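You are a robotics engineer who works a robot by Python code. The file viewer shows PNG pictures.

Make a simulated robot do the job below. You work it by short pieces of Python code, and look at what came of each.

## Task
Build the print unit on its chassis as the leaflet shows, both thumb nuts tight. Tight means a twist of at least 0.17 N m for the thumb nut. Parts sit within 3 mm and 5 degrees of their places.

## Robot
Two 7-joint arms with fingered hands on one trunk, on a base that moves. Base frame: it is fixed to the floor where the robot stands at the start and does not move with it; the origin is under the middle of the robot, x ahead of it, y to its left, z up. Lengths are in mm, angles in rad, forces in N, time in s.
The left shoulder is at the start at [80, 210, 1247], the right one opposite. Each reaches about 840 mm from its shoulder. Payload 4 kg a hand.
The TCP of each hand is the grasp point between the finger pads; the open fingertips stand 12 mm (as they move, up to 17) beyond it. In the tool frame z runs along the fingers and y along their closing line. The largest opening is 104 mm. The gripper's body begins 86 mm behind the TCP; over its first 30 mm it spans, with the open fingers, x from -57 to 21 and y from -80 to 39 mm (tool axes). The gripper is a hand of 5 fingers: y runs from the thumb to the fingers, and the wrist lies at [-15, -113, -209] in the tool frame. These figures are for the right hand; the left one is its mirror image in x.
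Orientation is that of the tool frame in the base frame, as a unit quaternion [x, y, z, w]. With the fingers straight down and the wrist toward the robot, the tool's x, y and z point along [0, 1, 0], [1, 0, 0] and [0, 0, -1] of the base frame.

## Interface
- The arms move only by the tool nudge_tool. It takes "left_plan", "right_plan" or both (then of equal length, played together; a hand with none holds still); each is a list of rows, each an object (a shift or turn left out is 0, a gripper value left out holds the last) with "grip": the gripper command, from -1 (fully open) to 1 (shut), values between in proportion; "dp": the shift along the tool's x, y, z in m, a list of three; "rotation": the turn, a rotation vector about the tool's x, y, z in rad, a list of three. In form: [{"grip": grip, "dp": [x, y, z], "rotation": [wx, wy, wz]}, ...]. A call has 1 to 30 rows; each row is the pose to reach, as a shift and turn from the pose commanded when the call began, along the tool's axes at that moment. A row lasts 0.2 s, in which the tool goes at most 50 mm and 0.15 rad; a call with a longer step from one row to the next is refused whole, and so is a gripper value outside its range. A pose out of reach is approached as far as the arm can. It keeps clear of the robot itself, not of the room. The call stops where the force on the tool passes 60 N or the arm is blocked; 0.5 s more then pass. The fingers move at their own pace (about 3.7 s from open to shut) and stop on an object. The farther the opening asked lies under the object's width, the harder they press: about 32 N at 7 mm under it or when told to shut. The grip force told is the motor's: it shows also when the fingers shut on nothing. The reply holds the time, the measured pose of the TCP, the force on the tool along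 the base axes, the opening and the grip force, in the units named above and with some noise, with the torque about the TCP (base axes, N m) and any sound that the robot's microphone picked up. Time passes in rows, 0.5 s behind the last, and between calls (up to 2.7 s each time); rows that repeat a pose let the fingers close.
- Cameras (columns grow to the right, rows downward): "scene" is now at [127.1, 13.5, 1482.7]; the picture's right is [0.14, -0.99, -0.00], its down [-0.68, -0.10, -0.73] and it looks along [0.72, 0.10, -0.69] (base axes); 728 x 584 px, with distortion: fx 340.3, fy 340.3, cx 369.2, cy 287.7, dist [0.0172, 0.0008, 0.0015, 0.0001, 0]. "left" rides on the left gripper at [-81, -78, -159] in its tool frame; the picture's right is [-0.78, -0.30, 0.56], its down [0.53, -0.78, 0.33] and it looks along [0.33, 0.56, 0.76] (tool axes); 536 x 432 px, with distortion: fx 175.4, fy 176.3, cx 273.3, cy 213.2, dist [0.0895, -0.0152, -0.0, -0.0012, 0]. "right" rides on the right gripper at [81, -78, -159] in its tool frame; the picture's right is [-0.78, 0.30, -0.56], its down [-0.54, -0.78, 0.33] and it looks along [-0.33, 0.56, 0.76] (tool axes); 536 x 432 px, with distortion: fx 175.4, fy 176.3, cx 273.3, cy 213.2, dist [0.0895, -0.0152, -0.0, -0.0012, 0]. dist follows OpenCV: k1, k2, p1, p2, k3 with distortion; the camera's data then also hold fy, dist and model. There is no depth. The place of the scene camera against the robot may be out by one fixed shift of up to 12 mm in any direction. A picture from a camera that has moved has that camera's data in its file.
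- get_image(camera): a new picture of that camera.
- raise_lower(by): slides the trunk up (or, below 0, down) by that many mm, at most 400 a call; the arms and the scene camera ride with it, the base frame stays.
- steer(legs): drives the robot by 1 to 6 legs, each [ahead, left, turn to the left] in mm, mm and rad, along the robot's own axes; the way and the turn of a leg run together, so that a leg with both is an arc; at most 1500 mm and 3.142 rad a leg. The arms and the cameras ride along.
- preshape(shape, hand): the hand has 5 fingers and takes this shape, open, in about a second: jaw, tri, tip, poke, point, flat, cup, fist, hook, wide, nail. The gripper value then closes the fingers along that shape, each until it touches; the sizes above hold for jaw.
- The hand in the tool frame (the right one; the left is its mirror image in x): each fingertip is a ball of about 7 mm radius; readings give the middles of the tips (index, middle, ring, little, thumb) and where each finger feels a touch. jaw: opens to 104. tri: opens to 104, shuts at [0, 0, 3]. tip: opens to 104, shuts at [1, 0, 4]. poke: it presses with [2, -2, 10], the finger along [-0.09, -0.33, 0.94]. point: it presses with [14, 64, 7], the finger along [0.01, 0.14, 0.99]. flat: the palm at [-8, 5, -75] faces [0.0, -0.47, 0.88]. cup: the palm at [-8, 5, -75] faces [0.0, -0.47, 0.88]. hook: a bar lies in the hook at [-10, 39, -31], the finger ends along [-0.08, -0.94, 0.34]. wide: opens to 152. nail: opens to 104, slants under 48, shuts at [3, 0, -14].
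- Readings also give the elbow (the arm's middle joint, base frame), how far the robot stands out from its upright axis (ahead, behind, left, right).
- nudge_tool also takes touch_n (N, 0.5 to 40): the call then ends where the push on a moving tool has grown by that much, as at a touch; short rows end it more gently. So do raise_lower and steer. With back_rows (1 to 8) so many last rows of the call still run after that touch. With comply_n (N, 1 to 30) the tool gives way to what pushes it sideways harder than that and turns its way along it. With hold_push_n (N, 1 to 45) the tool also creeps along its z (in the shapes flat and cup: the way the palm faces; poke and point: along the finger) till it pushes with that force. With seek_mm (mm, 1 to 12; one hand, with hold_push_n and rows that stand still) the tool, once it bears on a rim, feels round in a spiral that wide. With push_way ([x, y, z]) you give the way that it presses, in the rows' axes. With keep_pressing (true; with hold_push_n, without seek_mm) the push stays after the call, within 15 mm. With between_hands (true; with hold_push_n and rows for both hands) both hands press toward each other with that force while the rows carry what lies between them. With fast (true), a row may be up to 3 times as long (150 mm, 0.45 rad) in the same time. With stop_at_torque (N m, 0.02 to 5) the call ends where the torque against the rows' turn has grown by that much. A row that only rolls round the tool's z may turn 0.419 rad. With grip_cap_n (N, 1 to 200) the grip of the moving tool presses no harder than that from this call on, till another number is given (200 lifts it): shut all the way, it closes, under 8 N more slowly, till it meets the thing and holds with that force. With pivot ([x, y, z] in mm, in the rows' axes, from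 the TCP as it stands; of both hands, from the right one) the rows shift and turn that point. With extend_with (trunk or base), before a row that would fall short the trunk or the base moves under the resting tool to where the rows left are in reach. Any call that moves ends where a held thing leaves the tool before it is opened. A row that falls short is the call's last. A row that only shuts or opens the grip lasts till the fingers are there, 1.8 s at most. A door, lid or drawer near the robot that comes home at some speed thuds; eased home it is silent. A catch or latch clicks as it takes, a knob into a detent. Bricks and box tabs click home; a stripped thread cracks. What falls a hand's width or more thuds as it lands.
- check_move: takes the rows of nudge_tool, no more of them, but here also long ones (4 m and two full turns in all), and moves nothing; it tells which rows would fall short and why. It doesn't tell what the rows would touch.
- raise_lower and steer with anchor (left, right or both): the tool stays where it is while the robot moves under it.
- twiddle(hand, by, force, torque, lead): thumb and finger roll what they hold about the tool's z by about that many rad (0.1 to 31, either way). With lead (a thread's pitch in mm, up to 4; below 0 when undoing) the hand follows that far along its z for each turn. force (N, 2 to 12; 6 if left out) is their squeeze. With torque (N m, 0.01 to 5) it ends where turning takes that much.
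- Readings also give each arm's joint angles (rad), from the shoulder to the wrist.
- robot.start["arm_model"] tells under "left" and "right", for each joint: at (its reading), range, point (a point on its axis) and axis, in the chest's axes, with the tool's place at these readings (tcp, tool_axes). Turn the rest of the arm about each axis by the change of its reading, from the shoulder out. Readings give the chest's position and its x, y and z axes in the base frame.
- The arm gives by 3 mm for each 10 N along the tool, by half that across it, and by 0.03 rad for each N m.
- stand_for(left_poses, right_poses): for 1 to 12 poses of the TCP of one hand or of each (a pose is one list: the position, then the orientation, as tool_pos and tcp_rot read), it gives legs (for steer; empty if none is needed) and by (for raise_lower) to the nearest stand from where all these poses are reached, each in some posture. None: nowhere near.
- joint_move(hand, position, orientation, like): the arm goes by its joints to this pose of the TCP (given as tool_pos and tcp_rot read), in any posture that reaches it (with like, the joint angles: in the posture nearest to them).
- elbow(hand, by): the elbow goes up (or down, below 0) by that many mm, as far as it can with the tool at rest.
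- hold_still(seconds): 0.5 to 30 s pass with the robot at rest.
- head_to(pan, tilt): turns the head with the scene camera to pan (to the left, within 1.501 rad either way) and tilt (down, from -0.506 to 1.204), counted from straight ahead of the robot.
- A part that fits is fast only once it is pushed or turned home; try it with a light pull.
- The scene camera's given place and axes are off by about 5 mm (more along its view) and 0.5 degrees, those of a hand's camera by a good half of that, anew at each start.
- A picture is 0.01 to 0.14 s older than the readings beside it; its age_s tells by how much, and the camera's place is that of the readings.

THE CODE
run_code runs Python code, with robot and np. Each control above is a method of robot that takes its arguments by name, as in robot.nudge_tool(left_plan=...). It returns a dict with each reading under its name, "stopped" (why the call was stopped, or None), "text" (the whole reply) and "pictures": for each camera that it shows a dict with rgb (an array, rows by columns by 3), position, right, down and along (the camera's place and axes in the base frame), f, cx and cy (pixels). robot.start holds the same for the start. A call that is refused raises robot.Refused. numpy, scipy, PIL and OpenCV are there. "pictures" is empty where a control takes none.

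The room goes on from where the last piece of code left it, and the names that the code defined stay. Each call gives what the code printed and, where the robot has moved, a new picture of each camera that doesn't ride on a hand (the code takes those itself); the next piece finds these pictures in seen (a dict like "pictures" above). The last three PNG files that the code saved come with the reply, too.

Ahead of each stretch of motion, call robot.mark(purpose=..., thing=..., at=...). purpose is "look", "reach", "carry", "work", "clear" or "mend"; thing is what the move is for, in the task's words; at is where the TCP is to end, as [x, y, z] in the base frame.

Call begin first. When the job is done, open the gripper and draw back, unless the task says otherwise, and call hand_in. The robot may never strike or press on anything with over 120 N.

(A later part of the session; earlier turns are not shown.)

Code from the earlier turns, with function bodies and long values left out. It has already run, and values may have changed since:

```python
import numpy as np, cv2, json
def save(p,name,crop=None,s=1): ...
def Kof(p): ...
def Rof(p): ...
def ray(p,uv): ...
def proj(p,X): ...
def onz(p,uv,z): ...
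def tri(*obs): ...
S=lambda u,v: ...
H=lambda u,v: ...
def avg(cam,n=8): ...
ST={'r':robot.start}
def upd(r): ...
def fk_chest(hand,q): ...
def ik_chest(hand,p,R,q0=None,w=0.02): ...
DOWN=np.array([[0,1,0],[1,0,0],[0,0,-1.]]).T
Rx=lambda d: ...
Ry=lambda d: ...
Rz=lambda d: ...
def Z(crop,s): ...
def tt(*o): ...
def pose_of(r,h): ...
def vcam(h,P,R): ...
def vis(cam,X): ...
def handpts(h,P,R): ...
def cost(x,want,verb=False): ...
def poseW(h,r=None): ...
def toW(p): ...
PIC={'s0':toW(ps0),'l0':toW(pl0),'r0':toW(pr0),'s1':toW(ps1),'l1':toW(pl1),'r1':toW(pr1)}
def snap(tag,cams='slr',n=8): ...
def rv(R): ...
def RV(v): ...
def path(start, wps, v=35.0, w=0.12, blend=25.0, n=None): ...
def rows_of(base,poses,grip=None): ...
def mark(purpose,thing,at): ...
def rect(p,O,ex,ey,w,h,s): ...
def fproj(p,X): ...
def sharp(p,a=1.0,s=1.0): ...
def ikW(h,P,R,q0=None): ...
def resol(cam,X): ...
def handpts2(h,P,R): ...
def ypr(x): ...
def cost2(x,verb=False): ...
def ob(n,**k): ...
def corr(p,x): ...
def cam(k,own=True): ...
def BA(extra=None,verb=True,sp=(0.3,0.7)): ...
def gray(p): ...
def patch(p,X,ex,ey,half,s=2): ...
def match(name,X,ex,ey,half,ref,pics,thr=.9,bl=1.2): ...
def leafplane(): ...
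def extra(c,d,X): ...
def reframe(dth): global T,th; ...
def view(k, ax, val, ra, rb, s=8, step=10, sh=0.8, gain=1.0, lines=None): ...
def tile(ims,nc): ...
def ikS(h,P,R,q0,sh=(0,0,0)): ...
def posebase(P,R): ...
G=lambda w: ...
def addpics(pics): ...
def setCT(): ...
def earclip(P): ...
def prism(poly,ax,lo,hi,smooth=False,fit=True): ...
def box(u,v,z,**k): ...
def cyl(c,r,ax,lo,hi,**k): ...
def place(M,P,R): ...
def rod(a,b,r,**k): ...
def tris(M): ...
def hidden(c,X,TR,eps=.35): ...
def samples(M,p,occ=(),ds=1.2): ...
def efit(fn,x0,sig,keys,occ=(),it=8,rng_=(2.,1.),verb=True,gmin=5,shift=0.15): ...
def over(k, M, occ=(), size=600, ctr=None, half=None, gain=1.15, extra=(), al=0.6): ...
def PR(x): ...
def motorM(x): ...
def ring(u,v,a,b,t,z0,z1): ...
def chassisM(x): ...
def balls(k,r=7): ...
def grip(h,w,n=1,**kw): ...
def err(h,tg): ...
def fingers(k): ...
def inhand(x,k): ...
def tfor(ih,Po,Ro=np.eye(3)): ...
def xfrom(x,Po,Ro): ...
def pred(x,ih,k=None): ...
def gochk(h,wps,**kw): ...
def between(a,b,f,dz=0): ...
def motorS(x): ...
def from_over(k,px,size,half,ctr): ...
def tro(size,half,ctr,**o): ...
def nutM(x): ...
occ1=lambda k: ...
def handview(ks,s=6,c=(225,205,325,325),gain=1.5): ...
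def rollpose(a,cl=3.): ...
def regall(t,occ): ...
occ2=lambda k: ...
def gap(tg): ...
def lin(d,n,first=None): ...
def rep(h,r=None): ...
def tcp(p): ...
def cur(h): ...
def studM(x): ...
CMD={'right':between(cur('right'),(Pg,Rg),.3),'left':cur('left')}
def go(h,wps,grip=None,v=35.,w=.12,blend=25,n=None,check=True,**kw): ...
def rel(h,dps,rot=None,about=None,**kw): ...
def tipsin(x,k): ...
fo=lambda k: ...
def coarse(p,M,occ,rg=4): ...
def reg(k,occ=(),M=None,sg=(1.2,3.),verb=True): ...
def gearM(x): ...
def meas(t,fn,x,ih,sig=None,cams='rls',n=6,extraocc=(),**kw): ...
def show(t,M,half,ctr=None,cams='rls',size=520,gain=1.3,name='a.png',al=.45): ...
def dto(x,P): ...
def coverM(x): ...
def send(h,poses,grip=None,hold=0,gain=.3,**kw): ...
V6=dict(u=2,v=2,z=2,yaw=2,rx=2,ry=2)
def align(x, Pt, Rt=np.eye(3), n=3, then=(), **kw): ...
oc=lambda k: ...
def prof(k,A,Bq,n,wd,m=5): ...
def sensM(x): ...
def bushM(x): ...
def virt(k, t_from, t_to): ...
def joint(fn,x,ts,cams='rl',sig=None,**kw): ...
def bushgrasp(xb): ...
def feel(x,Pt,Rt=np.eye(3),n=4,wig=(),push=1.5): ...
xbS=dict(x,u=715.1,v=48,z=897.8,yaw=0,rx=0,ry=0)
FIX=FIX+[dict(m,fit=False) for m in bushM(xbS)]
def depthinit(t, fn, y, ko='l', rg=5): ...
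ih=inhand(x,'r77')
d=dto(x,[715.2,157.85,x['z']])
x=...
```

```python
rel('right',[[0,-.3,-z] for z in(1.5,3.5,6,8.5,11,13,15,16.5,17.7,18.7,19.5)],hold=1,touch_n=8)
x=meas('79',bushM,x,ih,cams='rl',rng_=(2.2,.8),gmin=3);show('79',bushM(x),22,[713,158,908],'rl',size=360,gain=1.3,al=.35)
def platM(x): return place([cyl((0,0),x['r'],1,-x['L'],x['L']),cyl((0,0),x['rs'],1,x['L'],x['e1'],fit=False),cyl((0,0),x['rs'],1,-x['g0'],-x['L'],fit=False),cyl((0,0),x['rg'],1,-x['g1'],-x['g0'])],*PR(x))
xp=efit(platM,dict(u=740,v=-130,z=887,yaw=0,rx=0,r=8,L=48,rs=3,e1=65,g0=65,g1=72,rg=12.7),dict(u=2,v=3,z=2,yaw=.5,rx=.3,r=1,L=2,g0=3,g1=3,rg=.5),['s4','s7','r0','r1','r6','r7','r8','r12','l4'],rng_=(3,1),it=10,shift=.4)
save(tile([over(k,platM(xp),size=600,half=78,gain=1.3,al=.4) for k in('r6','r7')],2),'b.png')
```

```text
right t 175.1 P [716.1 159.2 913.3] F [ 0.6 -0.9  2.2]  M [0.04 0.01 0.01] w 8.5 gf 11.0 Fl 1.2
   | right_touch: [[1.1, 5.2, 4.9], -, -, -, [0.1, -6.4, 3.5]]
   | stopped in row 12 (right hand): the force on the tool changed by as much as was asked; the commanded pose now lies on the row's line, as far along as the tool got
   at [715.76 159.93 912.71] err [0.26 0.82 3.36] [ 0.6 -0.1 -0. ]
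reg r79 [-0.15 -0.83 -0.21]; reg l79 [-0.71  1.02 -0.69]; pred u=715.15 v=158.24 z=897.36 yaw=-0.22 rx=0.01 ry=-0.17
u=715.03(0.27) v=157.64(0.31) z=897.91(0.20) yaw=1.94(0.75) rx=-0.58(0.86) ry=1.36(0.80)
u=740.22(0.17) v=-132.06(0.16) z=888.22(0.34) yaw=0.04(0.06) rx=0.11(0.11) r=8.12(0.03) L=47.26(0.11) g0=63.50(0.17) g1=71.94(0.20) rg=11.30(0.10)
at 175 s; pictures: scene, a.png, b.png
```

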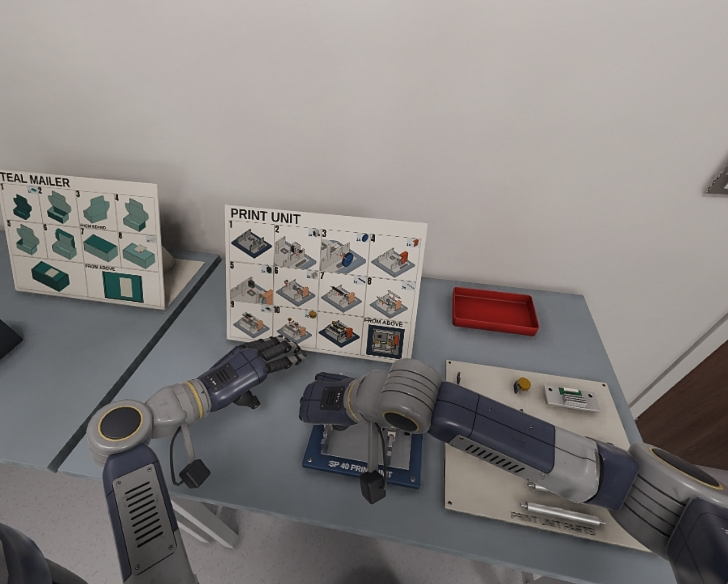

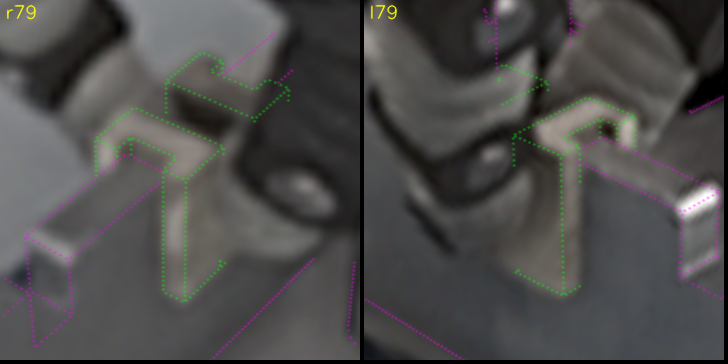

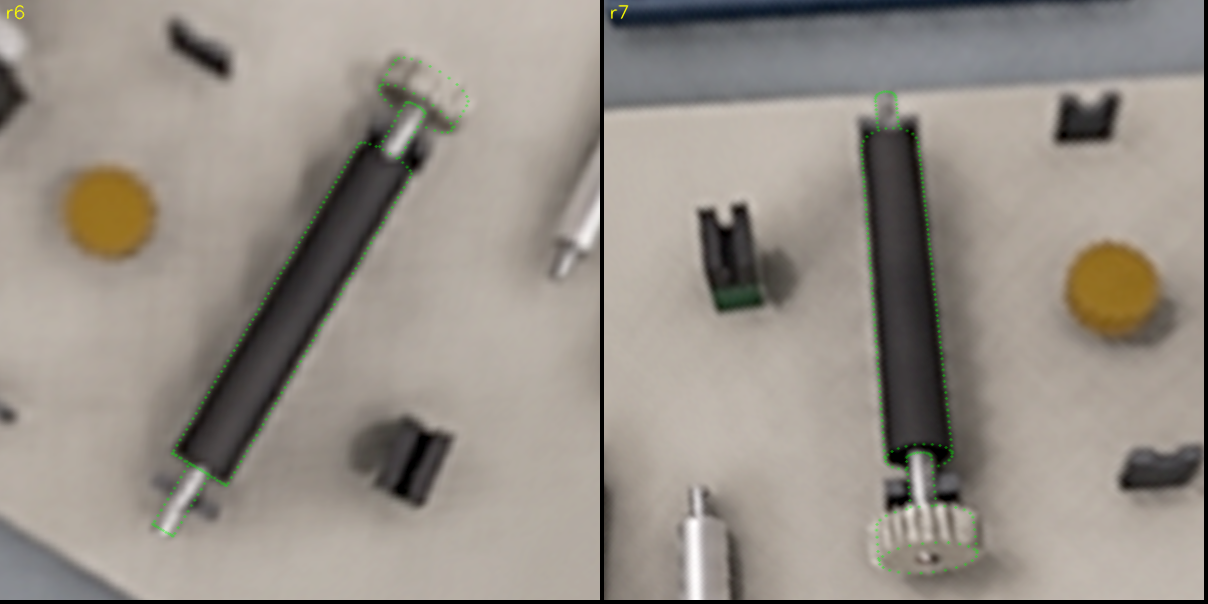

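```python
mark('clear','bushing',[712,158,955])
rel('right',lin([0,0,1],1),grip=G(21),hold=3)
rel('right',[[0,0,3],[-1,0,10],[-2,0,22],[-3,-2,36],[-4,-6,50]]);snap('80','rl',6)
xbL=dict(xbS,v=157.8);regall('80',lambda k:fingers(k)+bushM(xbL));y=efit(bushM,xbL,V6,['r80','l80'],occ=oc,rng_=(1.5,.8),gmin=3)
im=[over('l80',bushM(y),occ=fo,extra=FIX,size=500,half=22,gain=1.3,al=.35)]
FIX=FIX+[dict(m,fit=False) for m in bushM(xbL)]
xp.update(yaw=0,rx=0,ry=0,r=8.05,rg=12)
Pg=np.array([740.2,-134,888.2])-DOWN@[0,-.7,3.3];mark('reach','platen roller',Pg)
upd(robot.preshape(shape='tri',hand='right'));print(ST['r']['right_fingertips'])
tg=(Pg+[0,0,22],DOWN);c0=CMD['right']
go('right',[(np.array([715,60,975.]),between(c0,tg,.3)[1]),(np.array([735,-110,965.]),between(c0,tg,.9)[1]),(Pg+[0,0,42],DOWN),tg],grip=G(27),v=38,w=.13,blend=18);snap('81','r',6)
xq=efit(platM,xp,dict(u=2,v=2,z=.8,yaw=.3),['r81'],occ=fo,rng_=(2.5,1));ih=tipsin(xq,'r81');print(ST['r']['right_fingertips'])
save(tile(im+[over('r81',platM(xq),extra=balls('r81'),size=500,half=70,gain=1.3,ctr=Pg+[0,0,5])],2),'a.png')
```

```text
right t 176.3 P [716.1 159.5 913.7] F [-0.5  0.5 -0.1] mean [-0.2 -0.1 -0.1] M [ 0.04 -0.03 -0.03] w 21.0 gf 0.2 Fl 0.4
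   at [715.57 160.23 913.39] err [-0.19  0.3  -0.32] [-0.1 -0.1  0.1]
right t 177.9 P [714.5 152.8 964.5] F [-0.5  0.5  0.4]  M [-0.03  0.01  0.01] w 21.3 gf 0.1 Fl 0.5
   at [713.21 153.54 964.12] err [ 1.51 -0.48  0.5 ] [-0.1 -0.1  0. ]
reg r80 [ 1.08 -0.33 -1.66]; reg l80 [-0.59  0.7  -1.09]; u=715.34(0.23) v=158.10(0.21) z=897.99(0.21) yaw=0.64(0.46) rx=0.20(0.56) ry=-0.14(0.54)
[[8.4, 57.7, 2.5], [-9.2, 54.0, 4.4], [-24.6, -6.6, -56.4], [-36.9, -7.8, -62.3], [0.6, -58.4, 1.8]]
right t 182.3 P [ 740.4 -133.   913.2] F [0.4 0.9 0.6]  M [-0.02 -0.02 -0.02] w 26.2 gf 0.0 Fl 1.5
   at [ 739.79 -133.44  913.63] err [-1.11  0.56  0.13] [ 0.2  0.  -0.2]
u=739.24(0.37) v=-131.86(0.36) z=888.32(0.71) yaw=-0.05(0.17)
tips in part [21.6  6.6 21.3] [-20.7  -2.1  23.1] mid [ 0.4  2.2 22.2]
[[8.7, 21.6, 4.5], [-8.8, 20.6, 3.5], [-25.0, -6.7, -55.4], [-35.0, -8.8, -62.2], [-0.1, -20.7, 2.6]]
at 182 s; pictures: scene, a.png
```

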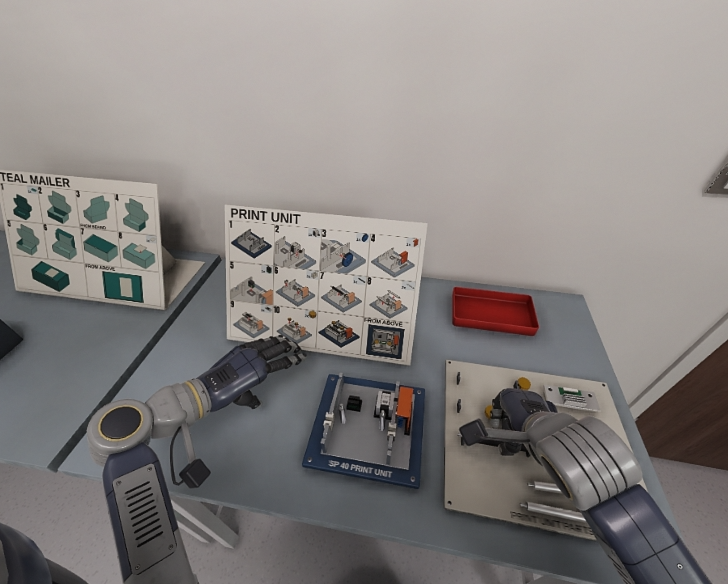

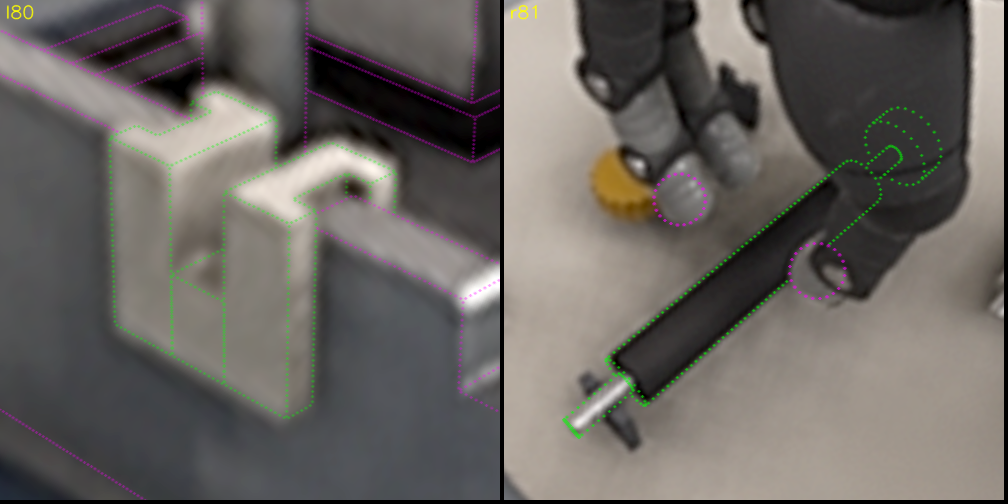

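```python
r=rel('right',[[-.4,0,-4],[-.7,0,-11],[-.7,0,-18],[-.7,0,-22.6]],touch_n=4);assert not r['stopped']
r=grip('right',0,2,grip_cap_n=13);snap('82','r',6)
def fingers(k):
    st=PIC[k]['st'];P,R=tcp('r'+k[1:]) if 'r'+k[1:] in PIC else poseW('right',st);t=np.array(st['right_fingertips'][4]);ip=np.array([0,t[1]*.62-22,t[2]-23])
    M=[rod(t+[0,1,5],ip,8.5),rod(ip+[0,0,6],[0,-40,-60],11),rod([0,-40,-55],[0,-30,-110],20)]
    for j in ((0,1) if st['right_shape']=='tri' else (0,)):
        i=np.array(st['right_fingertips'][j]);dip=np.array([i[0]+1,i[1]*.78+15,i[2]-15]);pip=np.array([i[0]*.8+3,i[1]*.3+33,-38]);M+=[rod(i+[0,-2,4],dip,8),rod(dip,pip,9.5)]
    return place(M+[box((-55,0),(-12,45),(-100,-30))],P,R)
fo=lambda k:fingers(k)[:-1]
R5=dict(u=2,v=2,z=1.5,yaw=3,rx=3)
xq=efit(platM,xp,dict(u=2,v=2,z=.8,yaw=1,rx=1),['r82'],occ=fo,rng_=(2.5,1));ih=tipsin(xq,'r82')
mark('carry','platen roller',tfor(ih,[715.3,102.9,909.5])[0])
rel('right',[[0,0,2],[0,0,6],[0,0,13],[0,1,22]]);snap('83','rl',6)
xq=efit(platM,pred(xq,ih,'r83'),R5,['r83'],occ=fo,rng_=(3,1),it=10);ih=tipsin(xq,'r83')
save(handview(['r82','r83'],4,(180,190,330,330)),'a.png')
```

```text
right t 183.6 P [ 739.6 -134.2  892.5] F [-0.1 -0.2  0.4]  M [ 0.    0.   -0.01] w 26.2 gf 0.0 Fl 0.6
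   at [ 740.3  -133.43  892.38] err [0.43 0.4  1.45] [ 0.1 -0.  -0.1]
right t 185.3 P [ 739.7 -134.2  892. ] F [-0.1  0.1  0. ] mean [0.2 0.1 0. ] M [0.   0.   0.03] w 13.7 gf 12.9 Fl 0.9
   | right_touch: [[8.4, 8.4, 3.8], [-8.5, 7.9, 4.0], -, -, [0.3, -8.2, 2.4]]
   tips [7.9, 13.0, 4.1] [0.2, -13.2, 2.3]
u=740.46(0.41) v=-131.83(0.32) z=888.69(0.69) yaw=-0.36(0.43) rx=0.34(0.78)
tips in part [13.6  7.  -1. ] [-12.6  -0.8   0.8] mid [ 0.5  3.1 -0.1]
right t 186.6 P [ 740.9 -134.1  913.6] F [ 0.4  0.3 -0.8]  M [-0.01  0.   -0.03] w 13.6 gf 13.4 Fl 0.4
   | right_touch: [[9.3, 7.6, 3.8], [-8.9, 8.1, 3.3], -, -, [0.5, -7.7, 3.4]]
   at [ 740.72 -133.95  913.98] err [ 0.72 -1.23  0.6 ] [0.1 0.  0. ]
pred u=740.00 v=-132.86 z=911.28 yaw=-0.32 rx=0.32 ry=0.04
u=739.75(0.58) v=-132.69(0.38) z=911.54(1.06) yaw=-1.88(0.76) rx=-2.63(1.44)
tips in part [13.9  8.1 -0.9] [-13.6  -0.1   0.5] mid [ 0.2  4.  -0.2]
at 187 s; pictures: scene, a.png
```

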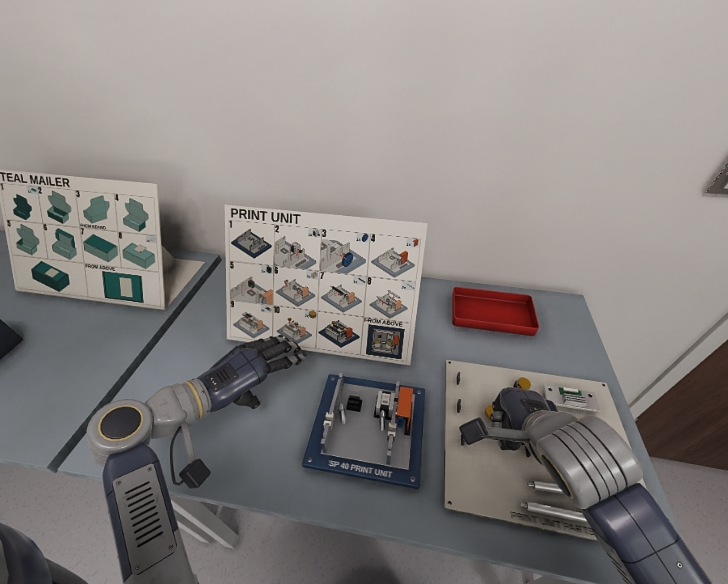

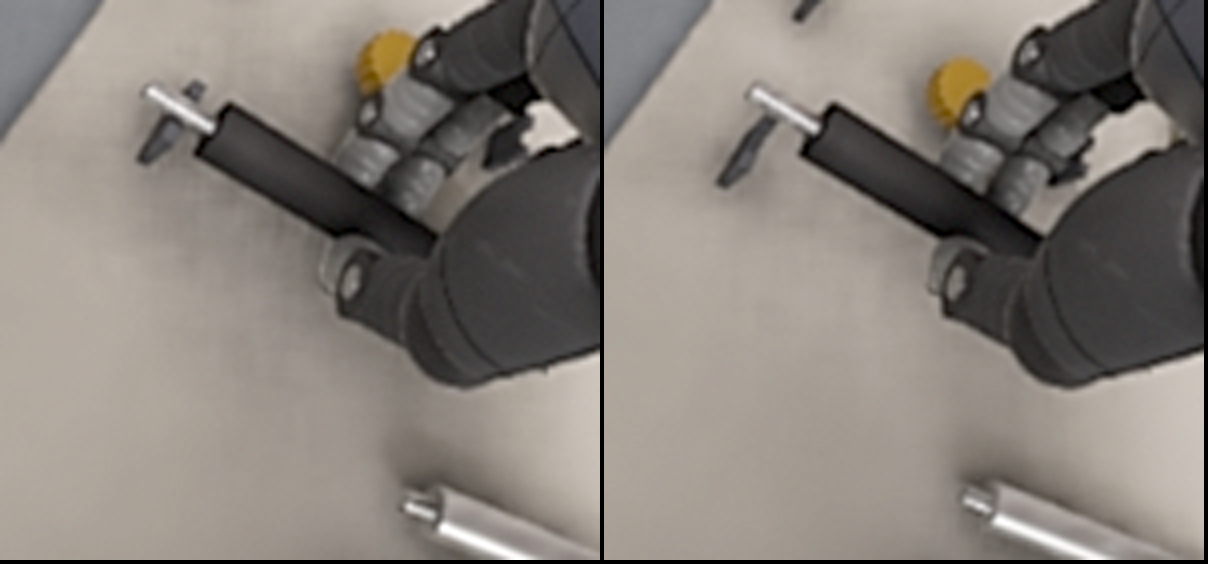

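```python
xq.update(yaw=-1.4,rx=-1.2);ih=inhand(xq,'r83')
go('right',[tfor(ih,[735,-125,945]),tfor(ih,[718,-50,959]),tfor(ih,[712,98,959]),tfor(ih,[713.5,102.9,948]),tfor(ih,[713.8,102.9,930])],v=28,blend=12)
x=meas('84',platM,xq,ih,R5,cams='rls',rng_=(3,1),it=10);ih=tipsin(x,'r84');show('84',platM(x),75,[715,100,922],'rls',size=540,gain=1.4)
```

```text
right t 189.7 P [713.7 100.8 932.9] F [ 0.2 -0.6 -0.8]  M [0.01 0.05 0.  ] w 13.6 gf 12.9 Fl 1.3
   | right_touch: [[8.5, 7.7, 3.9], [-9.5, 7.5, 3.8], -, -, [0.9, -8.8, 3.1]]
   at [713.83 100.7  932.3 ] err [-0.82 -1.01 -0.49] [-0.1 -0.1  0.2]
reg r84 [ 0.56  0.41 -0.41]; reg l84 [-0.98  0.41 -1.33]; reg s84 [-0.08 -0.25 -0.43]; pred u=713.70 v=102.07 z=928.59 yaw=0.16 rx=0.05 ry=0.04
u=713.98(0.26) v=101.85(0.22) z=928.00(0.29) yaw=1.39(0.28) rx=2.09(0.30)
tips in part [13.8  7.8 -0.8] [-13.8   0.6   1.1] mid [-0.   4.2  0.1]
at 190 s; pictures: scene, a.png
```

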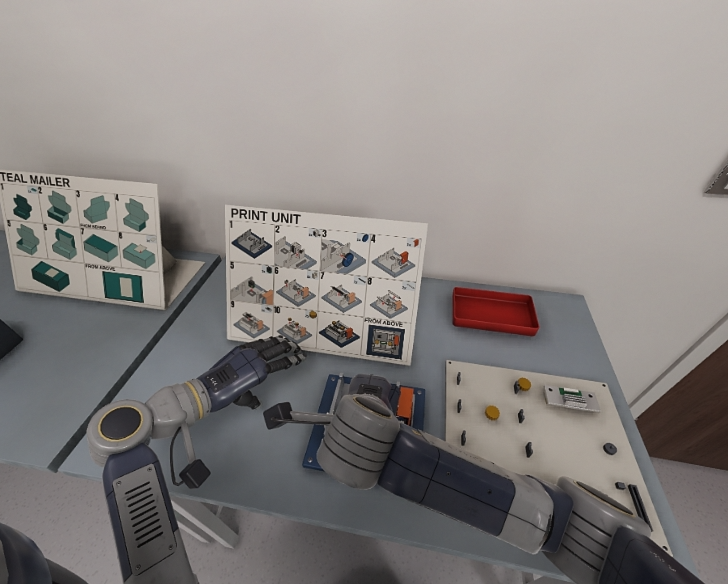

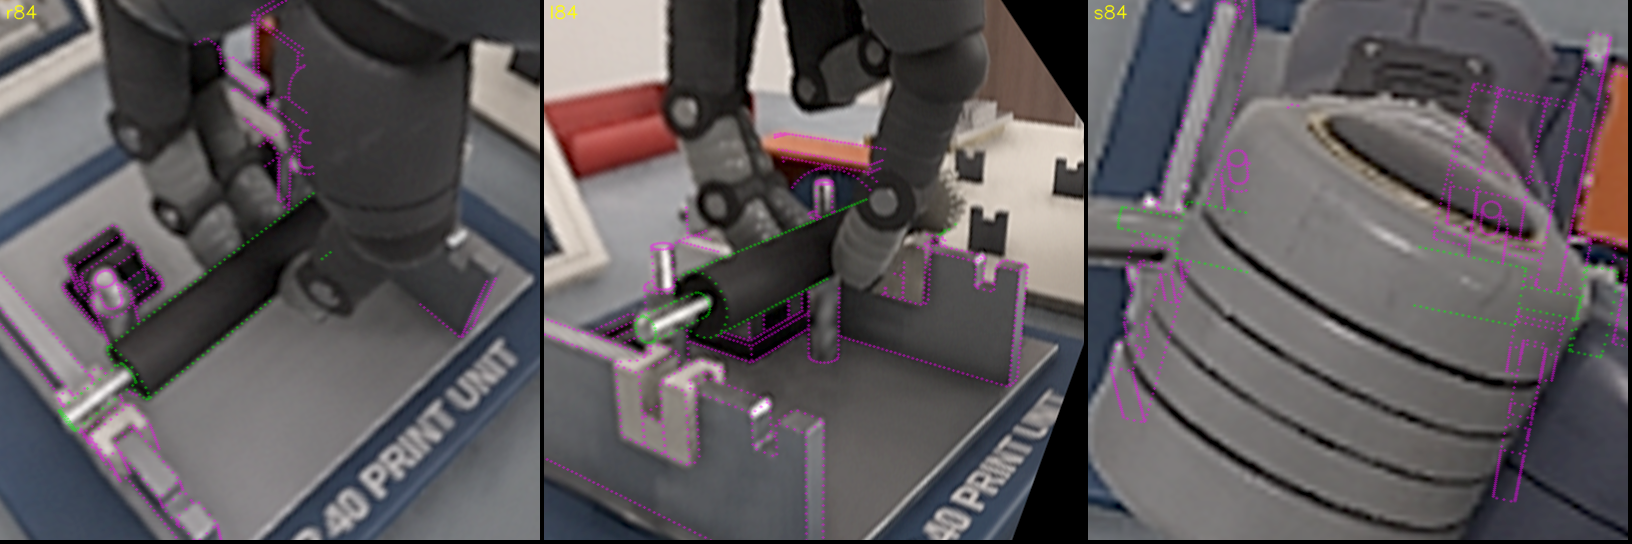

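```python
x=efit(platM,x,R5,['r84','l84'],occ=oc,rng_=(1.5,.8));ih=inhand(x,'r84')
align(x,[715.2,102.9,926.3],n=3)
x=meas('85',platM,x,ih,R5,cams='rl',rng_=(2,.8));ih=inhand(x,'r85');show('85',platM(x),30,[715,150,920],'rl',size=450,gain=1.4)
```

```text
u=713.91(0.21) v=101.76(0.25) z=928.03(0.25) yaw=1.26(0.18) rx=2.03(0.22)
right t 190.7 P [715.7 103.1 929.9] F [-0.4 -0.2 -0.5]  M [-0.01  0.    0.  ] w 13.6 gf 13.4 Fl 1.4
   | right_touch: [[8.7, 8.3, 3.6], [-8.6, 8.6, 4.2], -, -, [-0.4, -8.0, 3.5]]
   at [716.02 103.5  930.25] err [ 0.34  0.84 -0.69] [ 0.2 -0.1  0.2]
reg r85 [-0.27 -0.84 -1.15]; reg l85 [-0.95  0.57 -1.28]; pred u=715.44 v=103.72 z=926.19 yaw=0.10 rx=0.26 ry=-0.16
u=715.51(0.21) v=103.66(0.27) z=926.13(0.25) yaw=0.16(0.15) rx=-0.05(0.23)
at 191 s; pictures: scene, a.png
```

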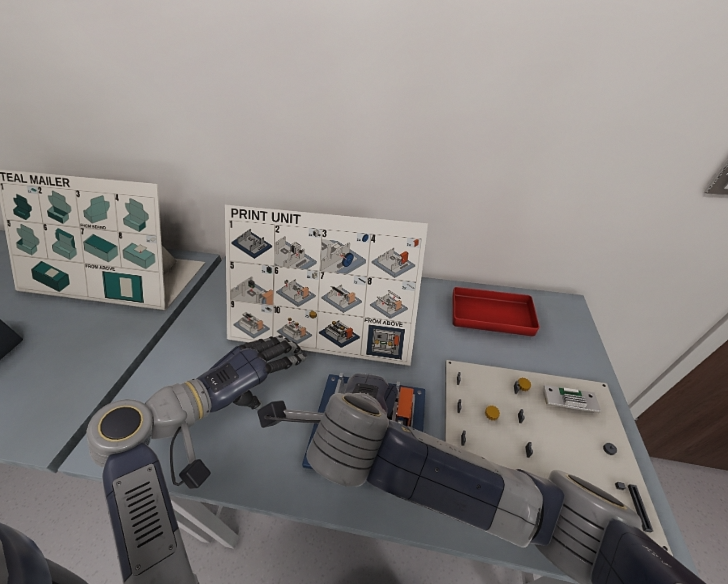

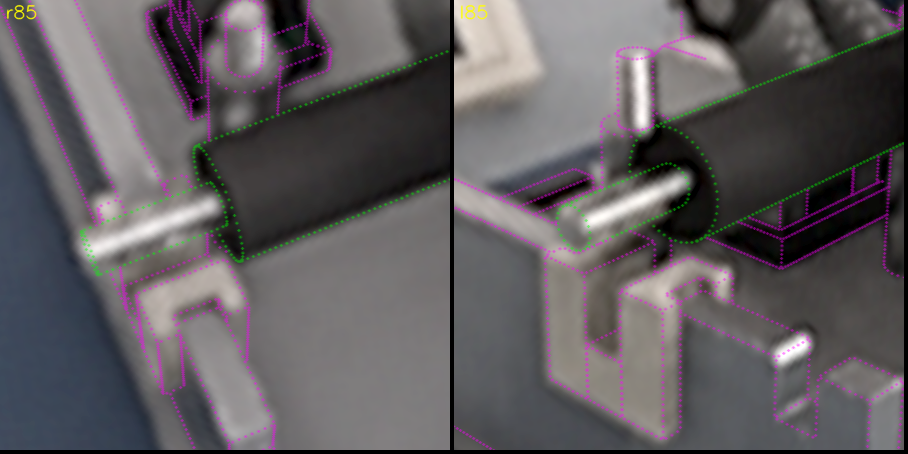

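```python
mark('work','platen roller',tfor(ih,[715.3,102.9,909.5])[0])
rel('right',[[-.3,-.6,-z] for z in(.7,2,3.5,5,6.5,8,9.5,11)],touch_n=3.5)
x=meas('86',platM,x,ih,R5,cams='rl',rng_=(2,.8));show('86',platM(x),70,[715,105,915],'l',size=560,gain=1.4)
```

```text
right t 192.8 P [714.5 103.3 918.2] F [ 0.9  0.9 -0.6]  M [-0.02  0.04  0.03] w 13.6 gf 13.0 Fl 0.6
   | right_touch: [[8.6, 7.7, 4.1], [-9.1, 8.3, 2.7], -, -, [-0.6, -9.3, 2.8]]
   at [715.04 104.29 918.13] err [-0.44  1.97 -1.61] [0.1 0.  0.1]
reg r86 [ 0.39 -2.18 -0.37]; reg l86 [-0.98  0.52 -1.48]; pred u=715.41 v=103.74 z=914.40 yaw=0.17 rx=-0.08 ry=-0.03
u=714.65(0.23) v=104.41(0.31) z=914.99(0.29) yaw=0.01(0.18) rx=-1.55(0.31)
at 193 s; pictures: scene, a.png
```

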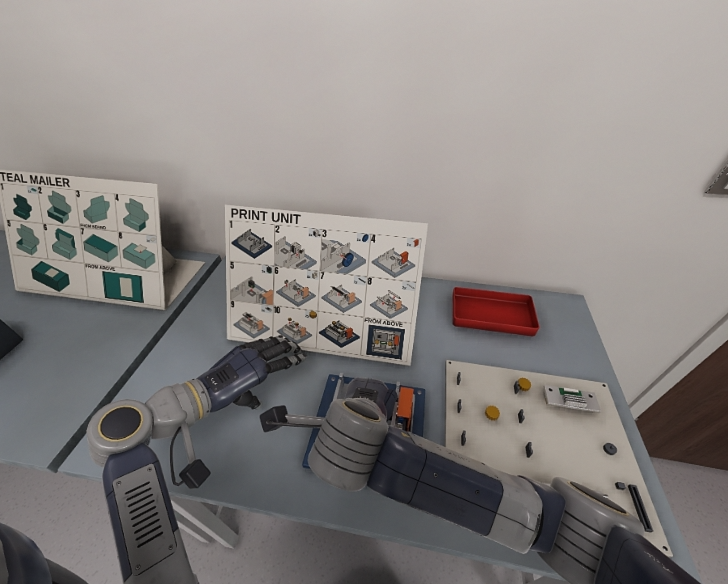

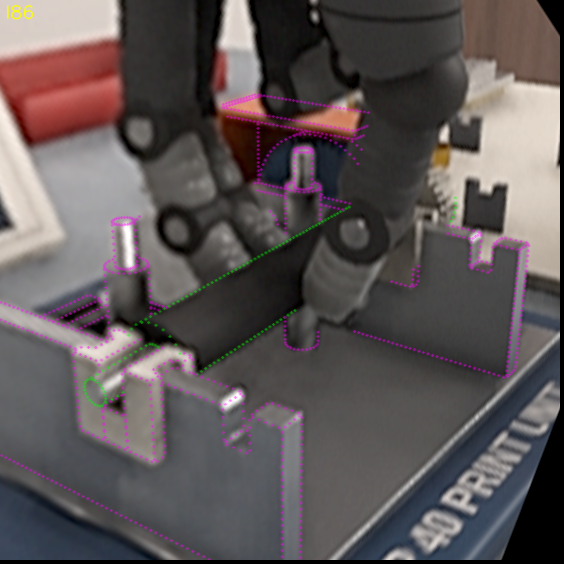

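```python
rel('right',[[0,-.3,-z] for z in(1.2,2.5,4,5.3,6.5,7.5,8.5)],hold=1,touch_n=8)
x=meas('87',platM,x,ih,R5,cams='rl',rng_=(2.5,.8));show('87',platM(x),70,[715,105,915],'l',size=560,gain=1.4)
```

```text
right t 194.5 P [714.2 102.7 912.9] F [1.4 0.8 4.1]  M [0.04 0.02 0.01] w 13.8 gf 13.3 Fl 1.2
   | right_touch: [[8.4, 8.5, 3.9], [-9.0, 7.7, 3.2], -, -, [1.1, -9.6, 3.2]]
   at [714.55 102.62 913.05] err [-0.8   0.01  2.3 ] [ 0.2 -0.1  0. ]
reg r87 [ 0.94 -0.24 -1.4 ]; reg l87 [-1.06  0.62 -1.5 ]; pred u=715.22 v=102.97 z=908.48 yaw=0.16 rx=0.00 ry=-0.13
u=714.97(0.32) v=104.41(0.42) z=909.00(0.38) yaw=-0.52(0.38) rx=-1.29(0.53)
at 195 s; pictures: scene, a.png
```

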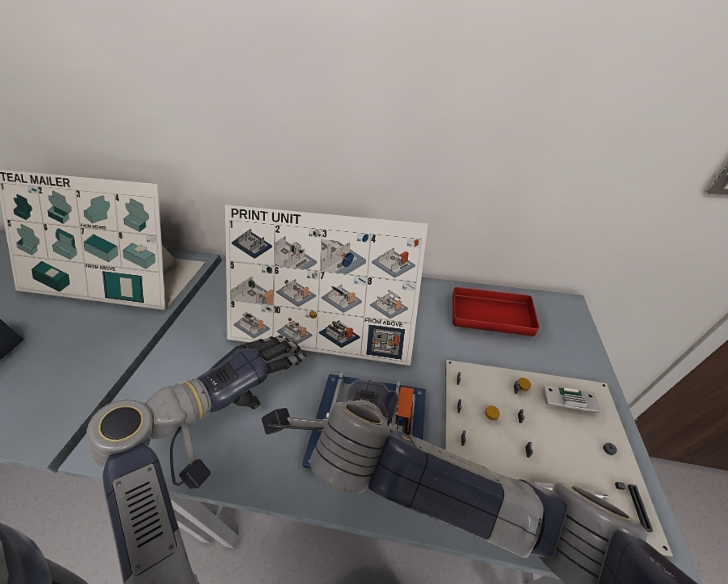

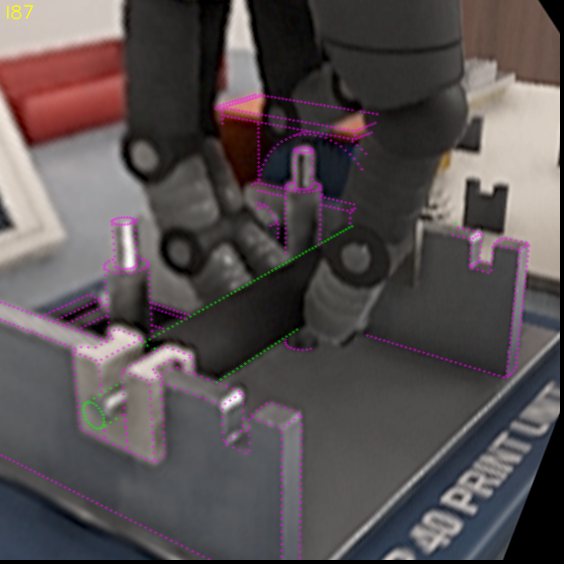

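```python
rel('right',lin([0,0,-1.8],2),hold=1,touch_n=7)
mark('clear','platen roller',[712,100,960])
rel('right',lin([0,0,4],2),grip=G(26),hold=2)
rel('right',[[0,0,3],[0,0,10],[0,0,22],[-1,-2,36],[-3,-8,48]])
def rodM(x): return place([cyl((0,0),x['r'],1,-x['L'],x['L']),cyl((0,0),x['rs'],1,x['L'],x['e']),cyl((0,0),x['rs'],1,-x['e'],-x['L'])],*PR(x))
ks=['s4','s7','r1','r6','r7','r8','r38','r82']
xr1=efit(rodM,dict(u=687.5,v=-236.5,z=874.4,yaw=3,r=6,L=50.8,rs=2.8,e=60),dict(u=2,v=2,z=.5,yaw=1,r=.5,L=1,rs=.3,e=1),ks,occ=lambda k:fingers(k) if k in('r38','r82') else [],rng_=(2,1),shift=.4,gmin=4)
xr2=efit(rodM,dict(xr1,u=654.5,v=-220.5,yaw=0),dict(u=2,v=2,z=.5,yaw=1,r=.5,L=1,rs=.3,e=1),ks,occ=lambda k:fingers(k) if k in('r38','r82') else [],rng_=(2,1),shift=.4,gmin=4)
save(tile([over(k,rodM(xr1)+rodM(xr2),size=700,half=72,gain=1.1,al=.45) for k in('s7','r7')],2),'b.png')
```

```text
right t 195.3 P [714.4 102.9 912.4] F [-0.1  0.6  8.7]  M [0.05 0.02 0.03] w 14.5 gf 13.2 Fl 0.6
   | right_touch: [[7.4, 8.2, 3.3], [-8.2, 8.1, 2.8], -, -, [0.3, -8.6, 2.1]]
   at [714.76 102.89 912.58] err [-0.59  0.28  3.62] [ 0.2 -0.3 -0.1]
right t 196.6 P [714.8 103.  913.4] F [-0.9 -0.5 -0.6] mean [-0.4  0.4  0.2] M [-0.02  0.01 -0.05] w 27.0 gf 0.0 Fl 0.6
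   at [715.35 103.26 913.41] err [-0.    0.65  0.45] [ 0.1 -0.   0.1]
right t 198.2 P [712.8  94.4 962.2] F [ 0.6 -0.1  0.8]  M [-0.01  0.02  0.01] w 27.4 gf 0.0 Fl 0.7
   at [712.34  96.12 962.03] err [-0.01  1.32  0.94] [-0.4 -0.1  0.1]
u=689.71(0.16) v=-237.32(0.20) z=874.56(0.30) yaw=2.49(0.06) r=5.00(0.03) L=50.25(0.13) rs=1.31(0.09) e=59.97(0.26)
u=654.91(0.15) v=-221.32(0.21) z=874.75(0.29) yaw=-0.74(0.05) r=5.04(0.03) L=50.22(0.12) rs=0.93(0.09) e=59.97(1.00)
at 198 s; pictures: scene, b.png
```

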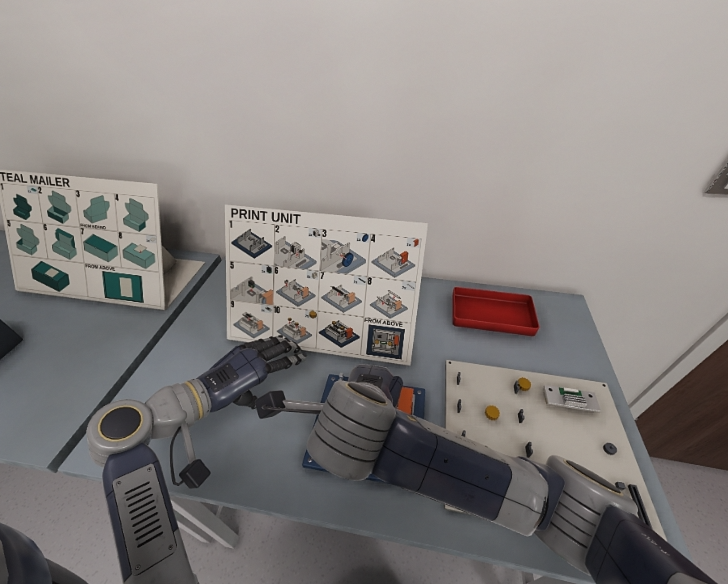

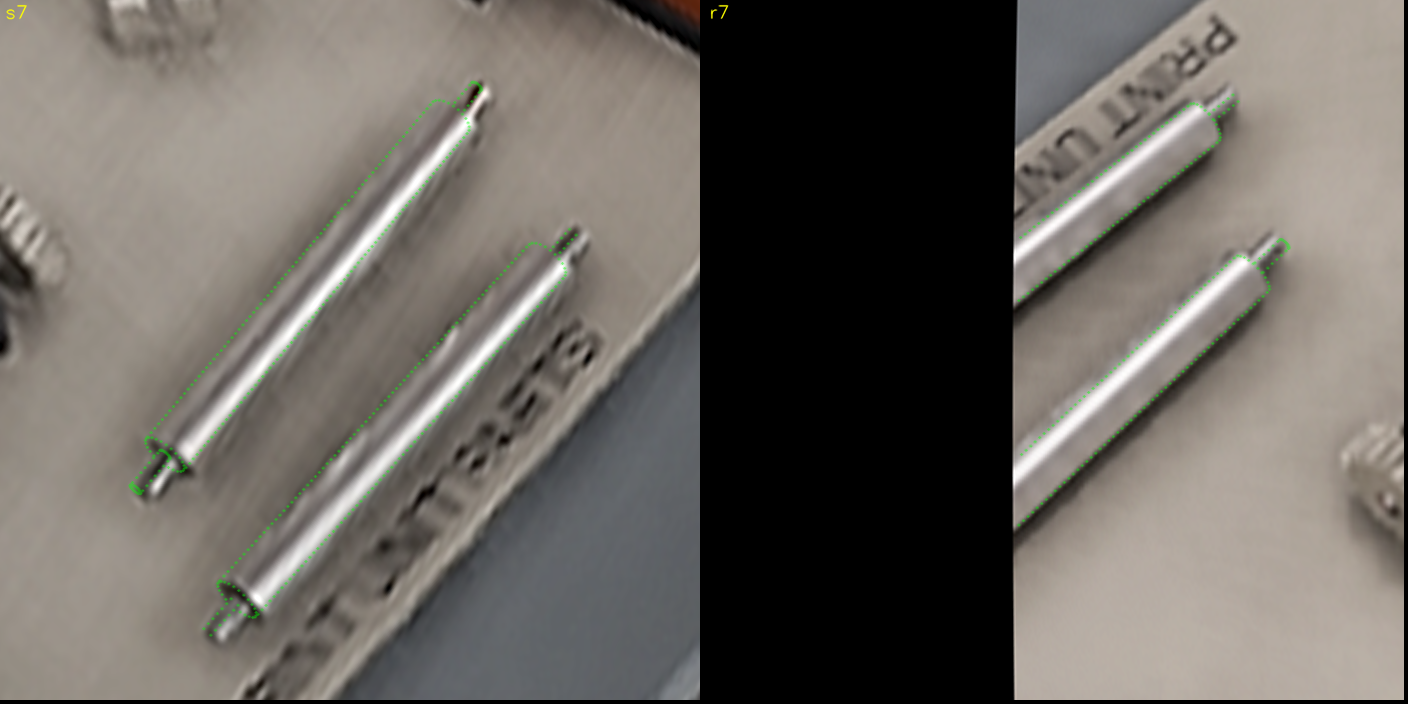

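```python
for q,u_ in((xr1,688.7),(xr2,654.2)):q.update(u=u_,z=874.4,r=6,L=50.5,rs=2.8,e=60,rx=0,ry=0)
Pr,Rr=PR(xr1);Rg=Rr@DOWN;Pg=Pr+[.8,0,5.4];tg=(Pg+[0,0,19],Rg);mark('reach','guide roller',Pg)
go('right',[(np.array([705,0,968.]),DOWN),(Pg+[0,10,62],Rg),(Pg+[0,0,38],Rg),tg],grip=G(17.5),v=40,blend=18);snap('88','rls',8)
print(ST['r']['right_fingertips'])
xpS=dict(xp,u=715.3,v=102.9,z=909.4);regall('88',lambda k:fingers(k)+platM(xpS)) if 0 else [reg(k,platM(xpS),sg=s_) for k,s_ in(('l88',(1,3)),('s88',(.5,1)))]
y=efit(platM,xpS,R5,['l88','s88'],occ=FIX,rng_=(2,.8));xpS.update(v=y['v'])
save(tile([over(k,platM(y),extra=FIX,size=620,half=75,gain=1.3,al=.3) for k in('l88','s88')],2),'a.png')
FIX=FIX+[dict(m,fit=False) for m in platM(xpS)]
ih=tipsin(xr1,'r88')
save(tile([over(k,rodM(xr1)+rodM(xr2),extra=balls(k),size=700,half=72,gain=1.1,al=.4) for k in('r88',)],1),'b.png')
```

```text
right t 201.7 P [ 689.4 -239.3  899.6] F [-0.  -0.4  0.4]  M [-0.02  0.02  0.01] w 16.1 gf 0.0 Fl 1.0
   at [ 688.49 -239.67  899.85] err [-1.01 -2.35  1.05] [-0.4  0.1 -0.2]
[[9.3, 16.3, 4.1], [-9.4, 15.4, 4.3], [-26.0, -7.1, -55.1], [-35.4, -8.4, -62.3], [-0.7, -16.5, 2.7]]
reg l88 [-0.77  0.77 -1.54]; reg s88 [ 0.04 -0.25 -0.4 ]; u=714.72(0.25) v=102.88(0.29) z=909.47(0.27) yaw=0.53(0.20) rx=1.06(0.18)
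tips in part [15.1  6.5 21.5] [-17.8  -3.4  23. ] mid [-1.3  1.6 22.3]
at 202 s; pictures: scene, a.png, b.png
```

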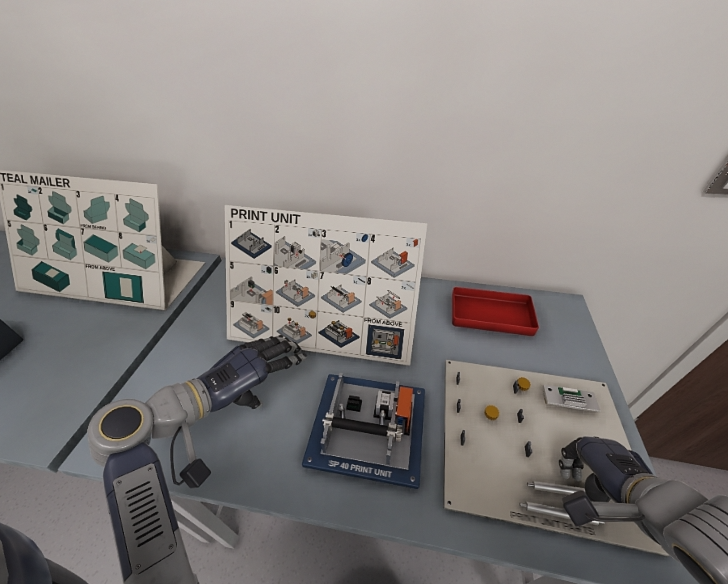

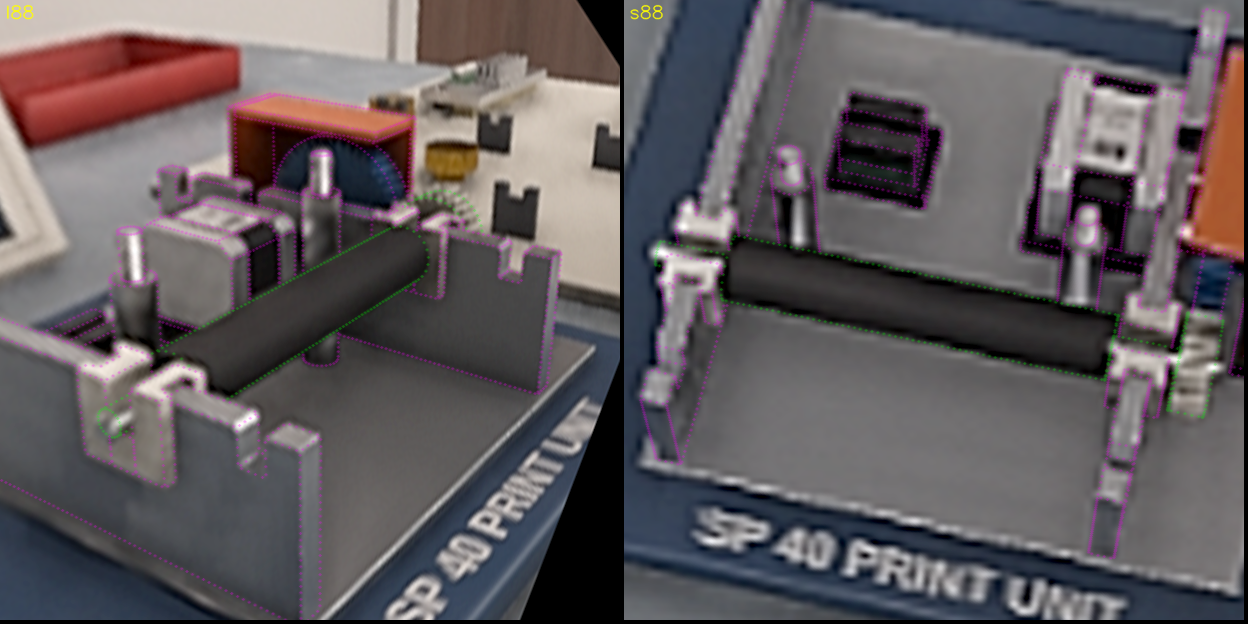

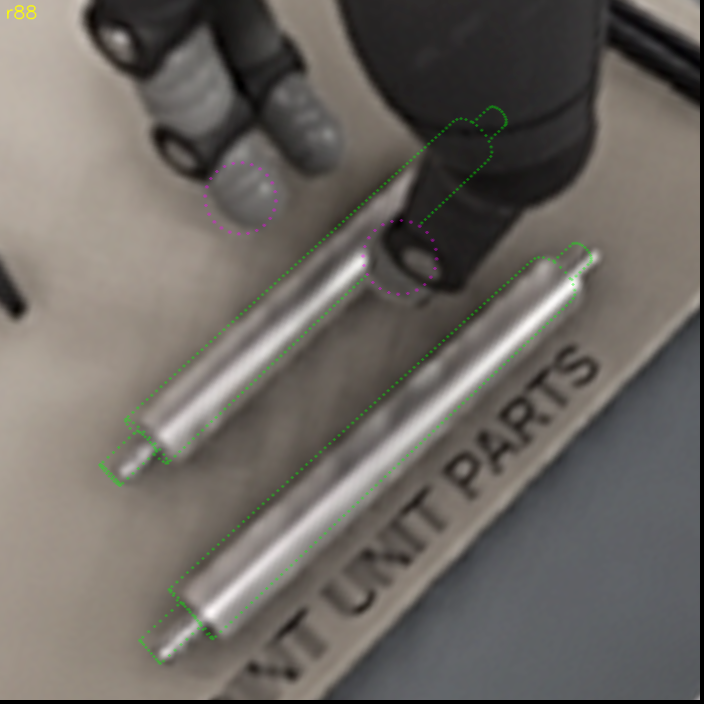

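```python
import inspect
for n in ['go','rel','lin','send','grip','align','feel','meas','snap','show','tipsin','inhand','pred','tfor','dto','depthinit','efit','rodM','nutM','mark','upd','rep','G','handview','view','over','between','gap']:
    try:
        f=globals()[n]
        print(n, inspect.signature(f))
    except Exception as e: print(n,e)
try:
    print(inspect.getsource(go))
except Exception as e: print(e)
rep('right')
print(CMD['right'])
```

```text
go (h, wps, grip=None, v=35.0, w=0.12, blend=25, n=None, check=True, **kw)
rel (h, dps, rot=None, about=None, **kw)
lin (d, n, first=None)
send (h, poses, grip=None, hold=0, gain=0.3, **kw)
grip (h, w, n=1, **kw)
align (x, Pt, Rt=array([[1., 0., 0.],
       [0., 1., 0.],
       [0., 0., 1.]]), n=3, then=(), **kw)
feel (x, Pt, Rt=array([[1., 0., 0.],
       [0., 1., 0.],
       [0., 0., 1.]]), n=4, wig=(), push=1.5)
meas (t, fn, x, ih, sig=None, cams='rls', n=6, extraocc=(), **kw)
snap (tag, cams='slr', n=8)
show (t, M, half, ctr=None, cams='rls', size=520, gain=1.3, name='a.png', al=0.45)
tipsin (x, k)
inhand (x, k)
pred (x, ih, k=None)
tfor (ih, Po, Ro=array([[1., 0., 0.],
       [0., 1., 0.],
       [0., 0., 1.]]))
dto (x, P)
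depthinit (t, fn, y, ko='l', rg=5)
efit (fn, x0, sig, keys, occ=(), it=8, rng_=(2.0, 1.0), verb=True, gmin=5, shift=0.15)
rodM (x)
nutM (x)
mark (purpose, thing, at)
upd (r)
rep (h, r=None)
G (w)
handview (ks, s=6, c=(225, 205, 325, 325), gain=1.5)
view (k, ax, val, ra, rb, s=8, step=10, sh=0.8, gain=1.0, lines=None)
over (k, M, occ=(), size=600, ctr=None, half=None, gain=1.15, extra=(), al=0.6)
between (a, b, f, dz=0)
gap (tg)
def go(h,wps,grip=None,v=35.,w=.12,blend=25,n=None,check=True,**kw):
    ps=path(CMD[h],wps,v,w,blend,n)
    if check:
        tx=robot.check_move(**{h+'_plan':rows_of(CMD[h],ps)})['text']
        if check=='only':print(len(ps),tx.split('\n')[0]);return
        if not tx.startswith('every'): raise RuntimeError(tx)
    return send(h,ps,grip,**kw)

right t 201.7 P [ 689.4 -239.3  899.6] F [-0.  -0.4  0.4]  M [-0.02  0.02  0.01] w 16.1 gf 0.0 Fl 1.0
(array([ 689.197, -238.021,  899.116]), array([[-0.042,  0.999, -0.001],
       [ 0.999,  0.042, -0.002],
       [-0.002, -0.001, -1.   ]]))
at 202 s; pictures: none, as the robot has not moved
```

```python
print([k for k in PIC if k.endswith('88')])
M=rodM(xr1)+rodM(xr2)
save(tile([over(k,M,occ=fo,extra=balls(k) if k[0]=='r' else (),size=700,half=70,ctr=(680,-235,880),gain=1.3,al=.45) for k in [k for k in PIC if k.endswith('88')]],3),'a.png')
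```

```text
['r88', 'l88', 's88']
at 202 s; pictures: none, as the robot has not moved
```

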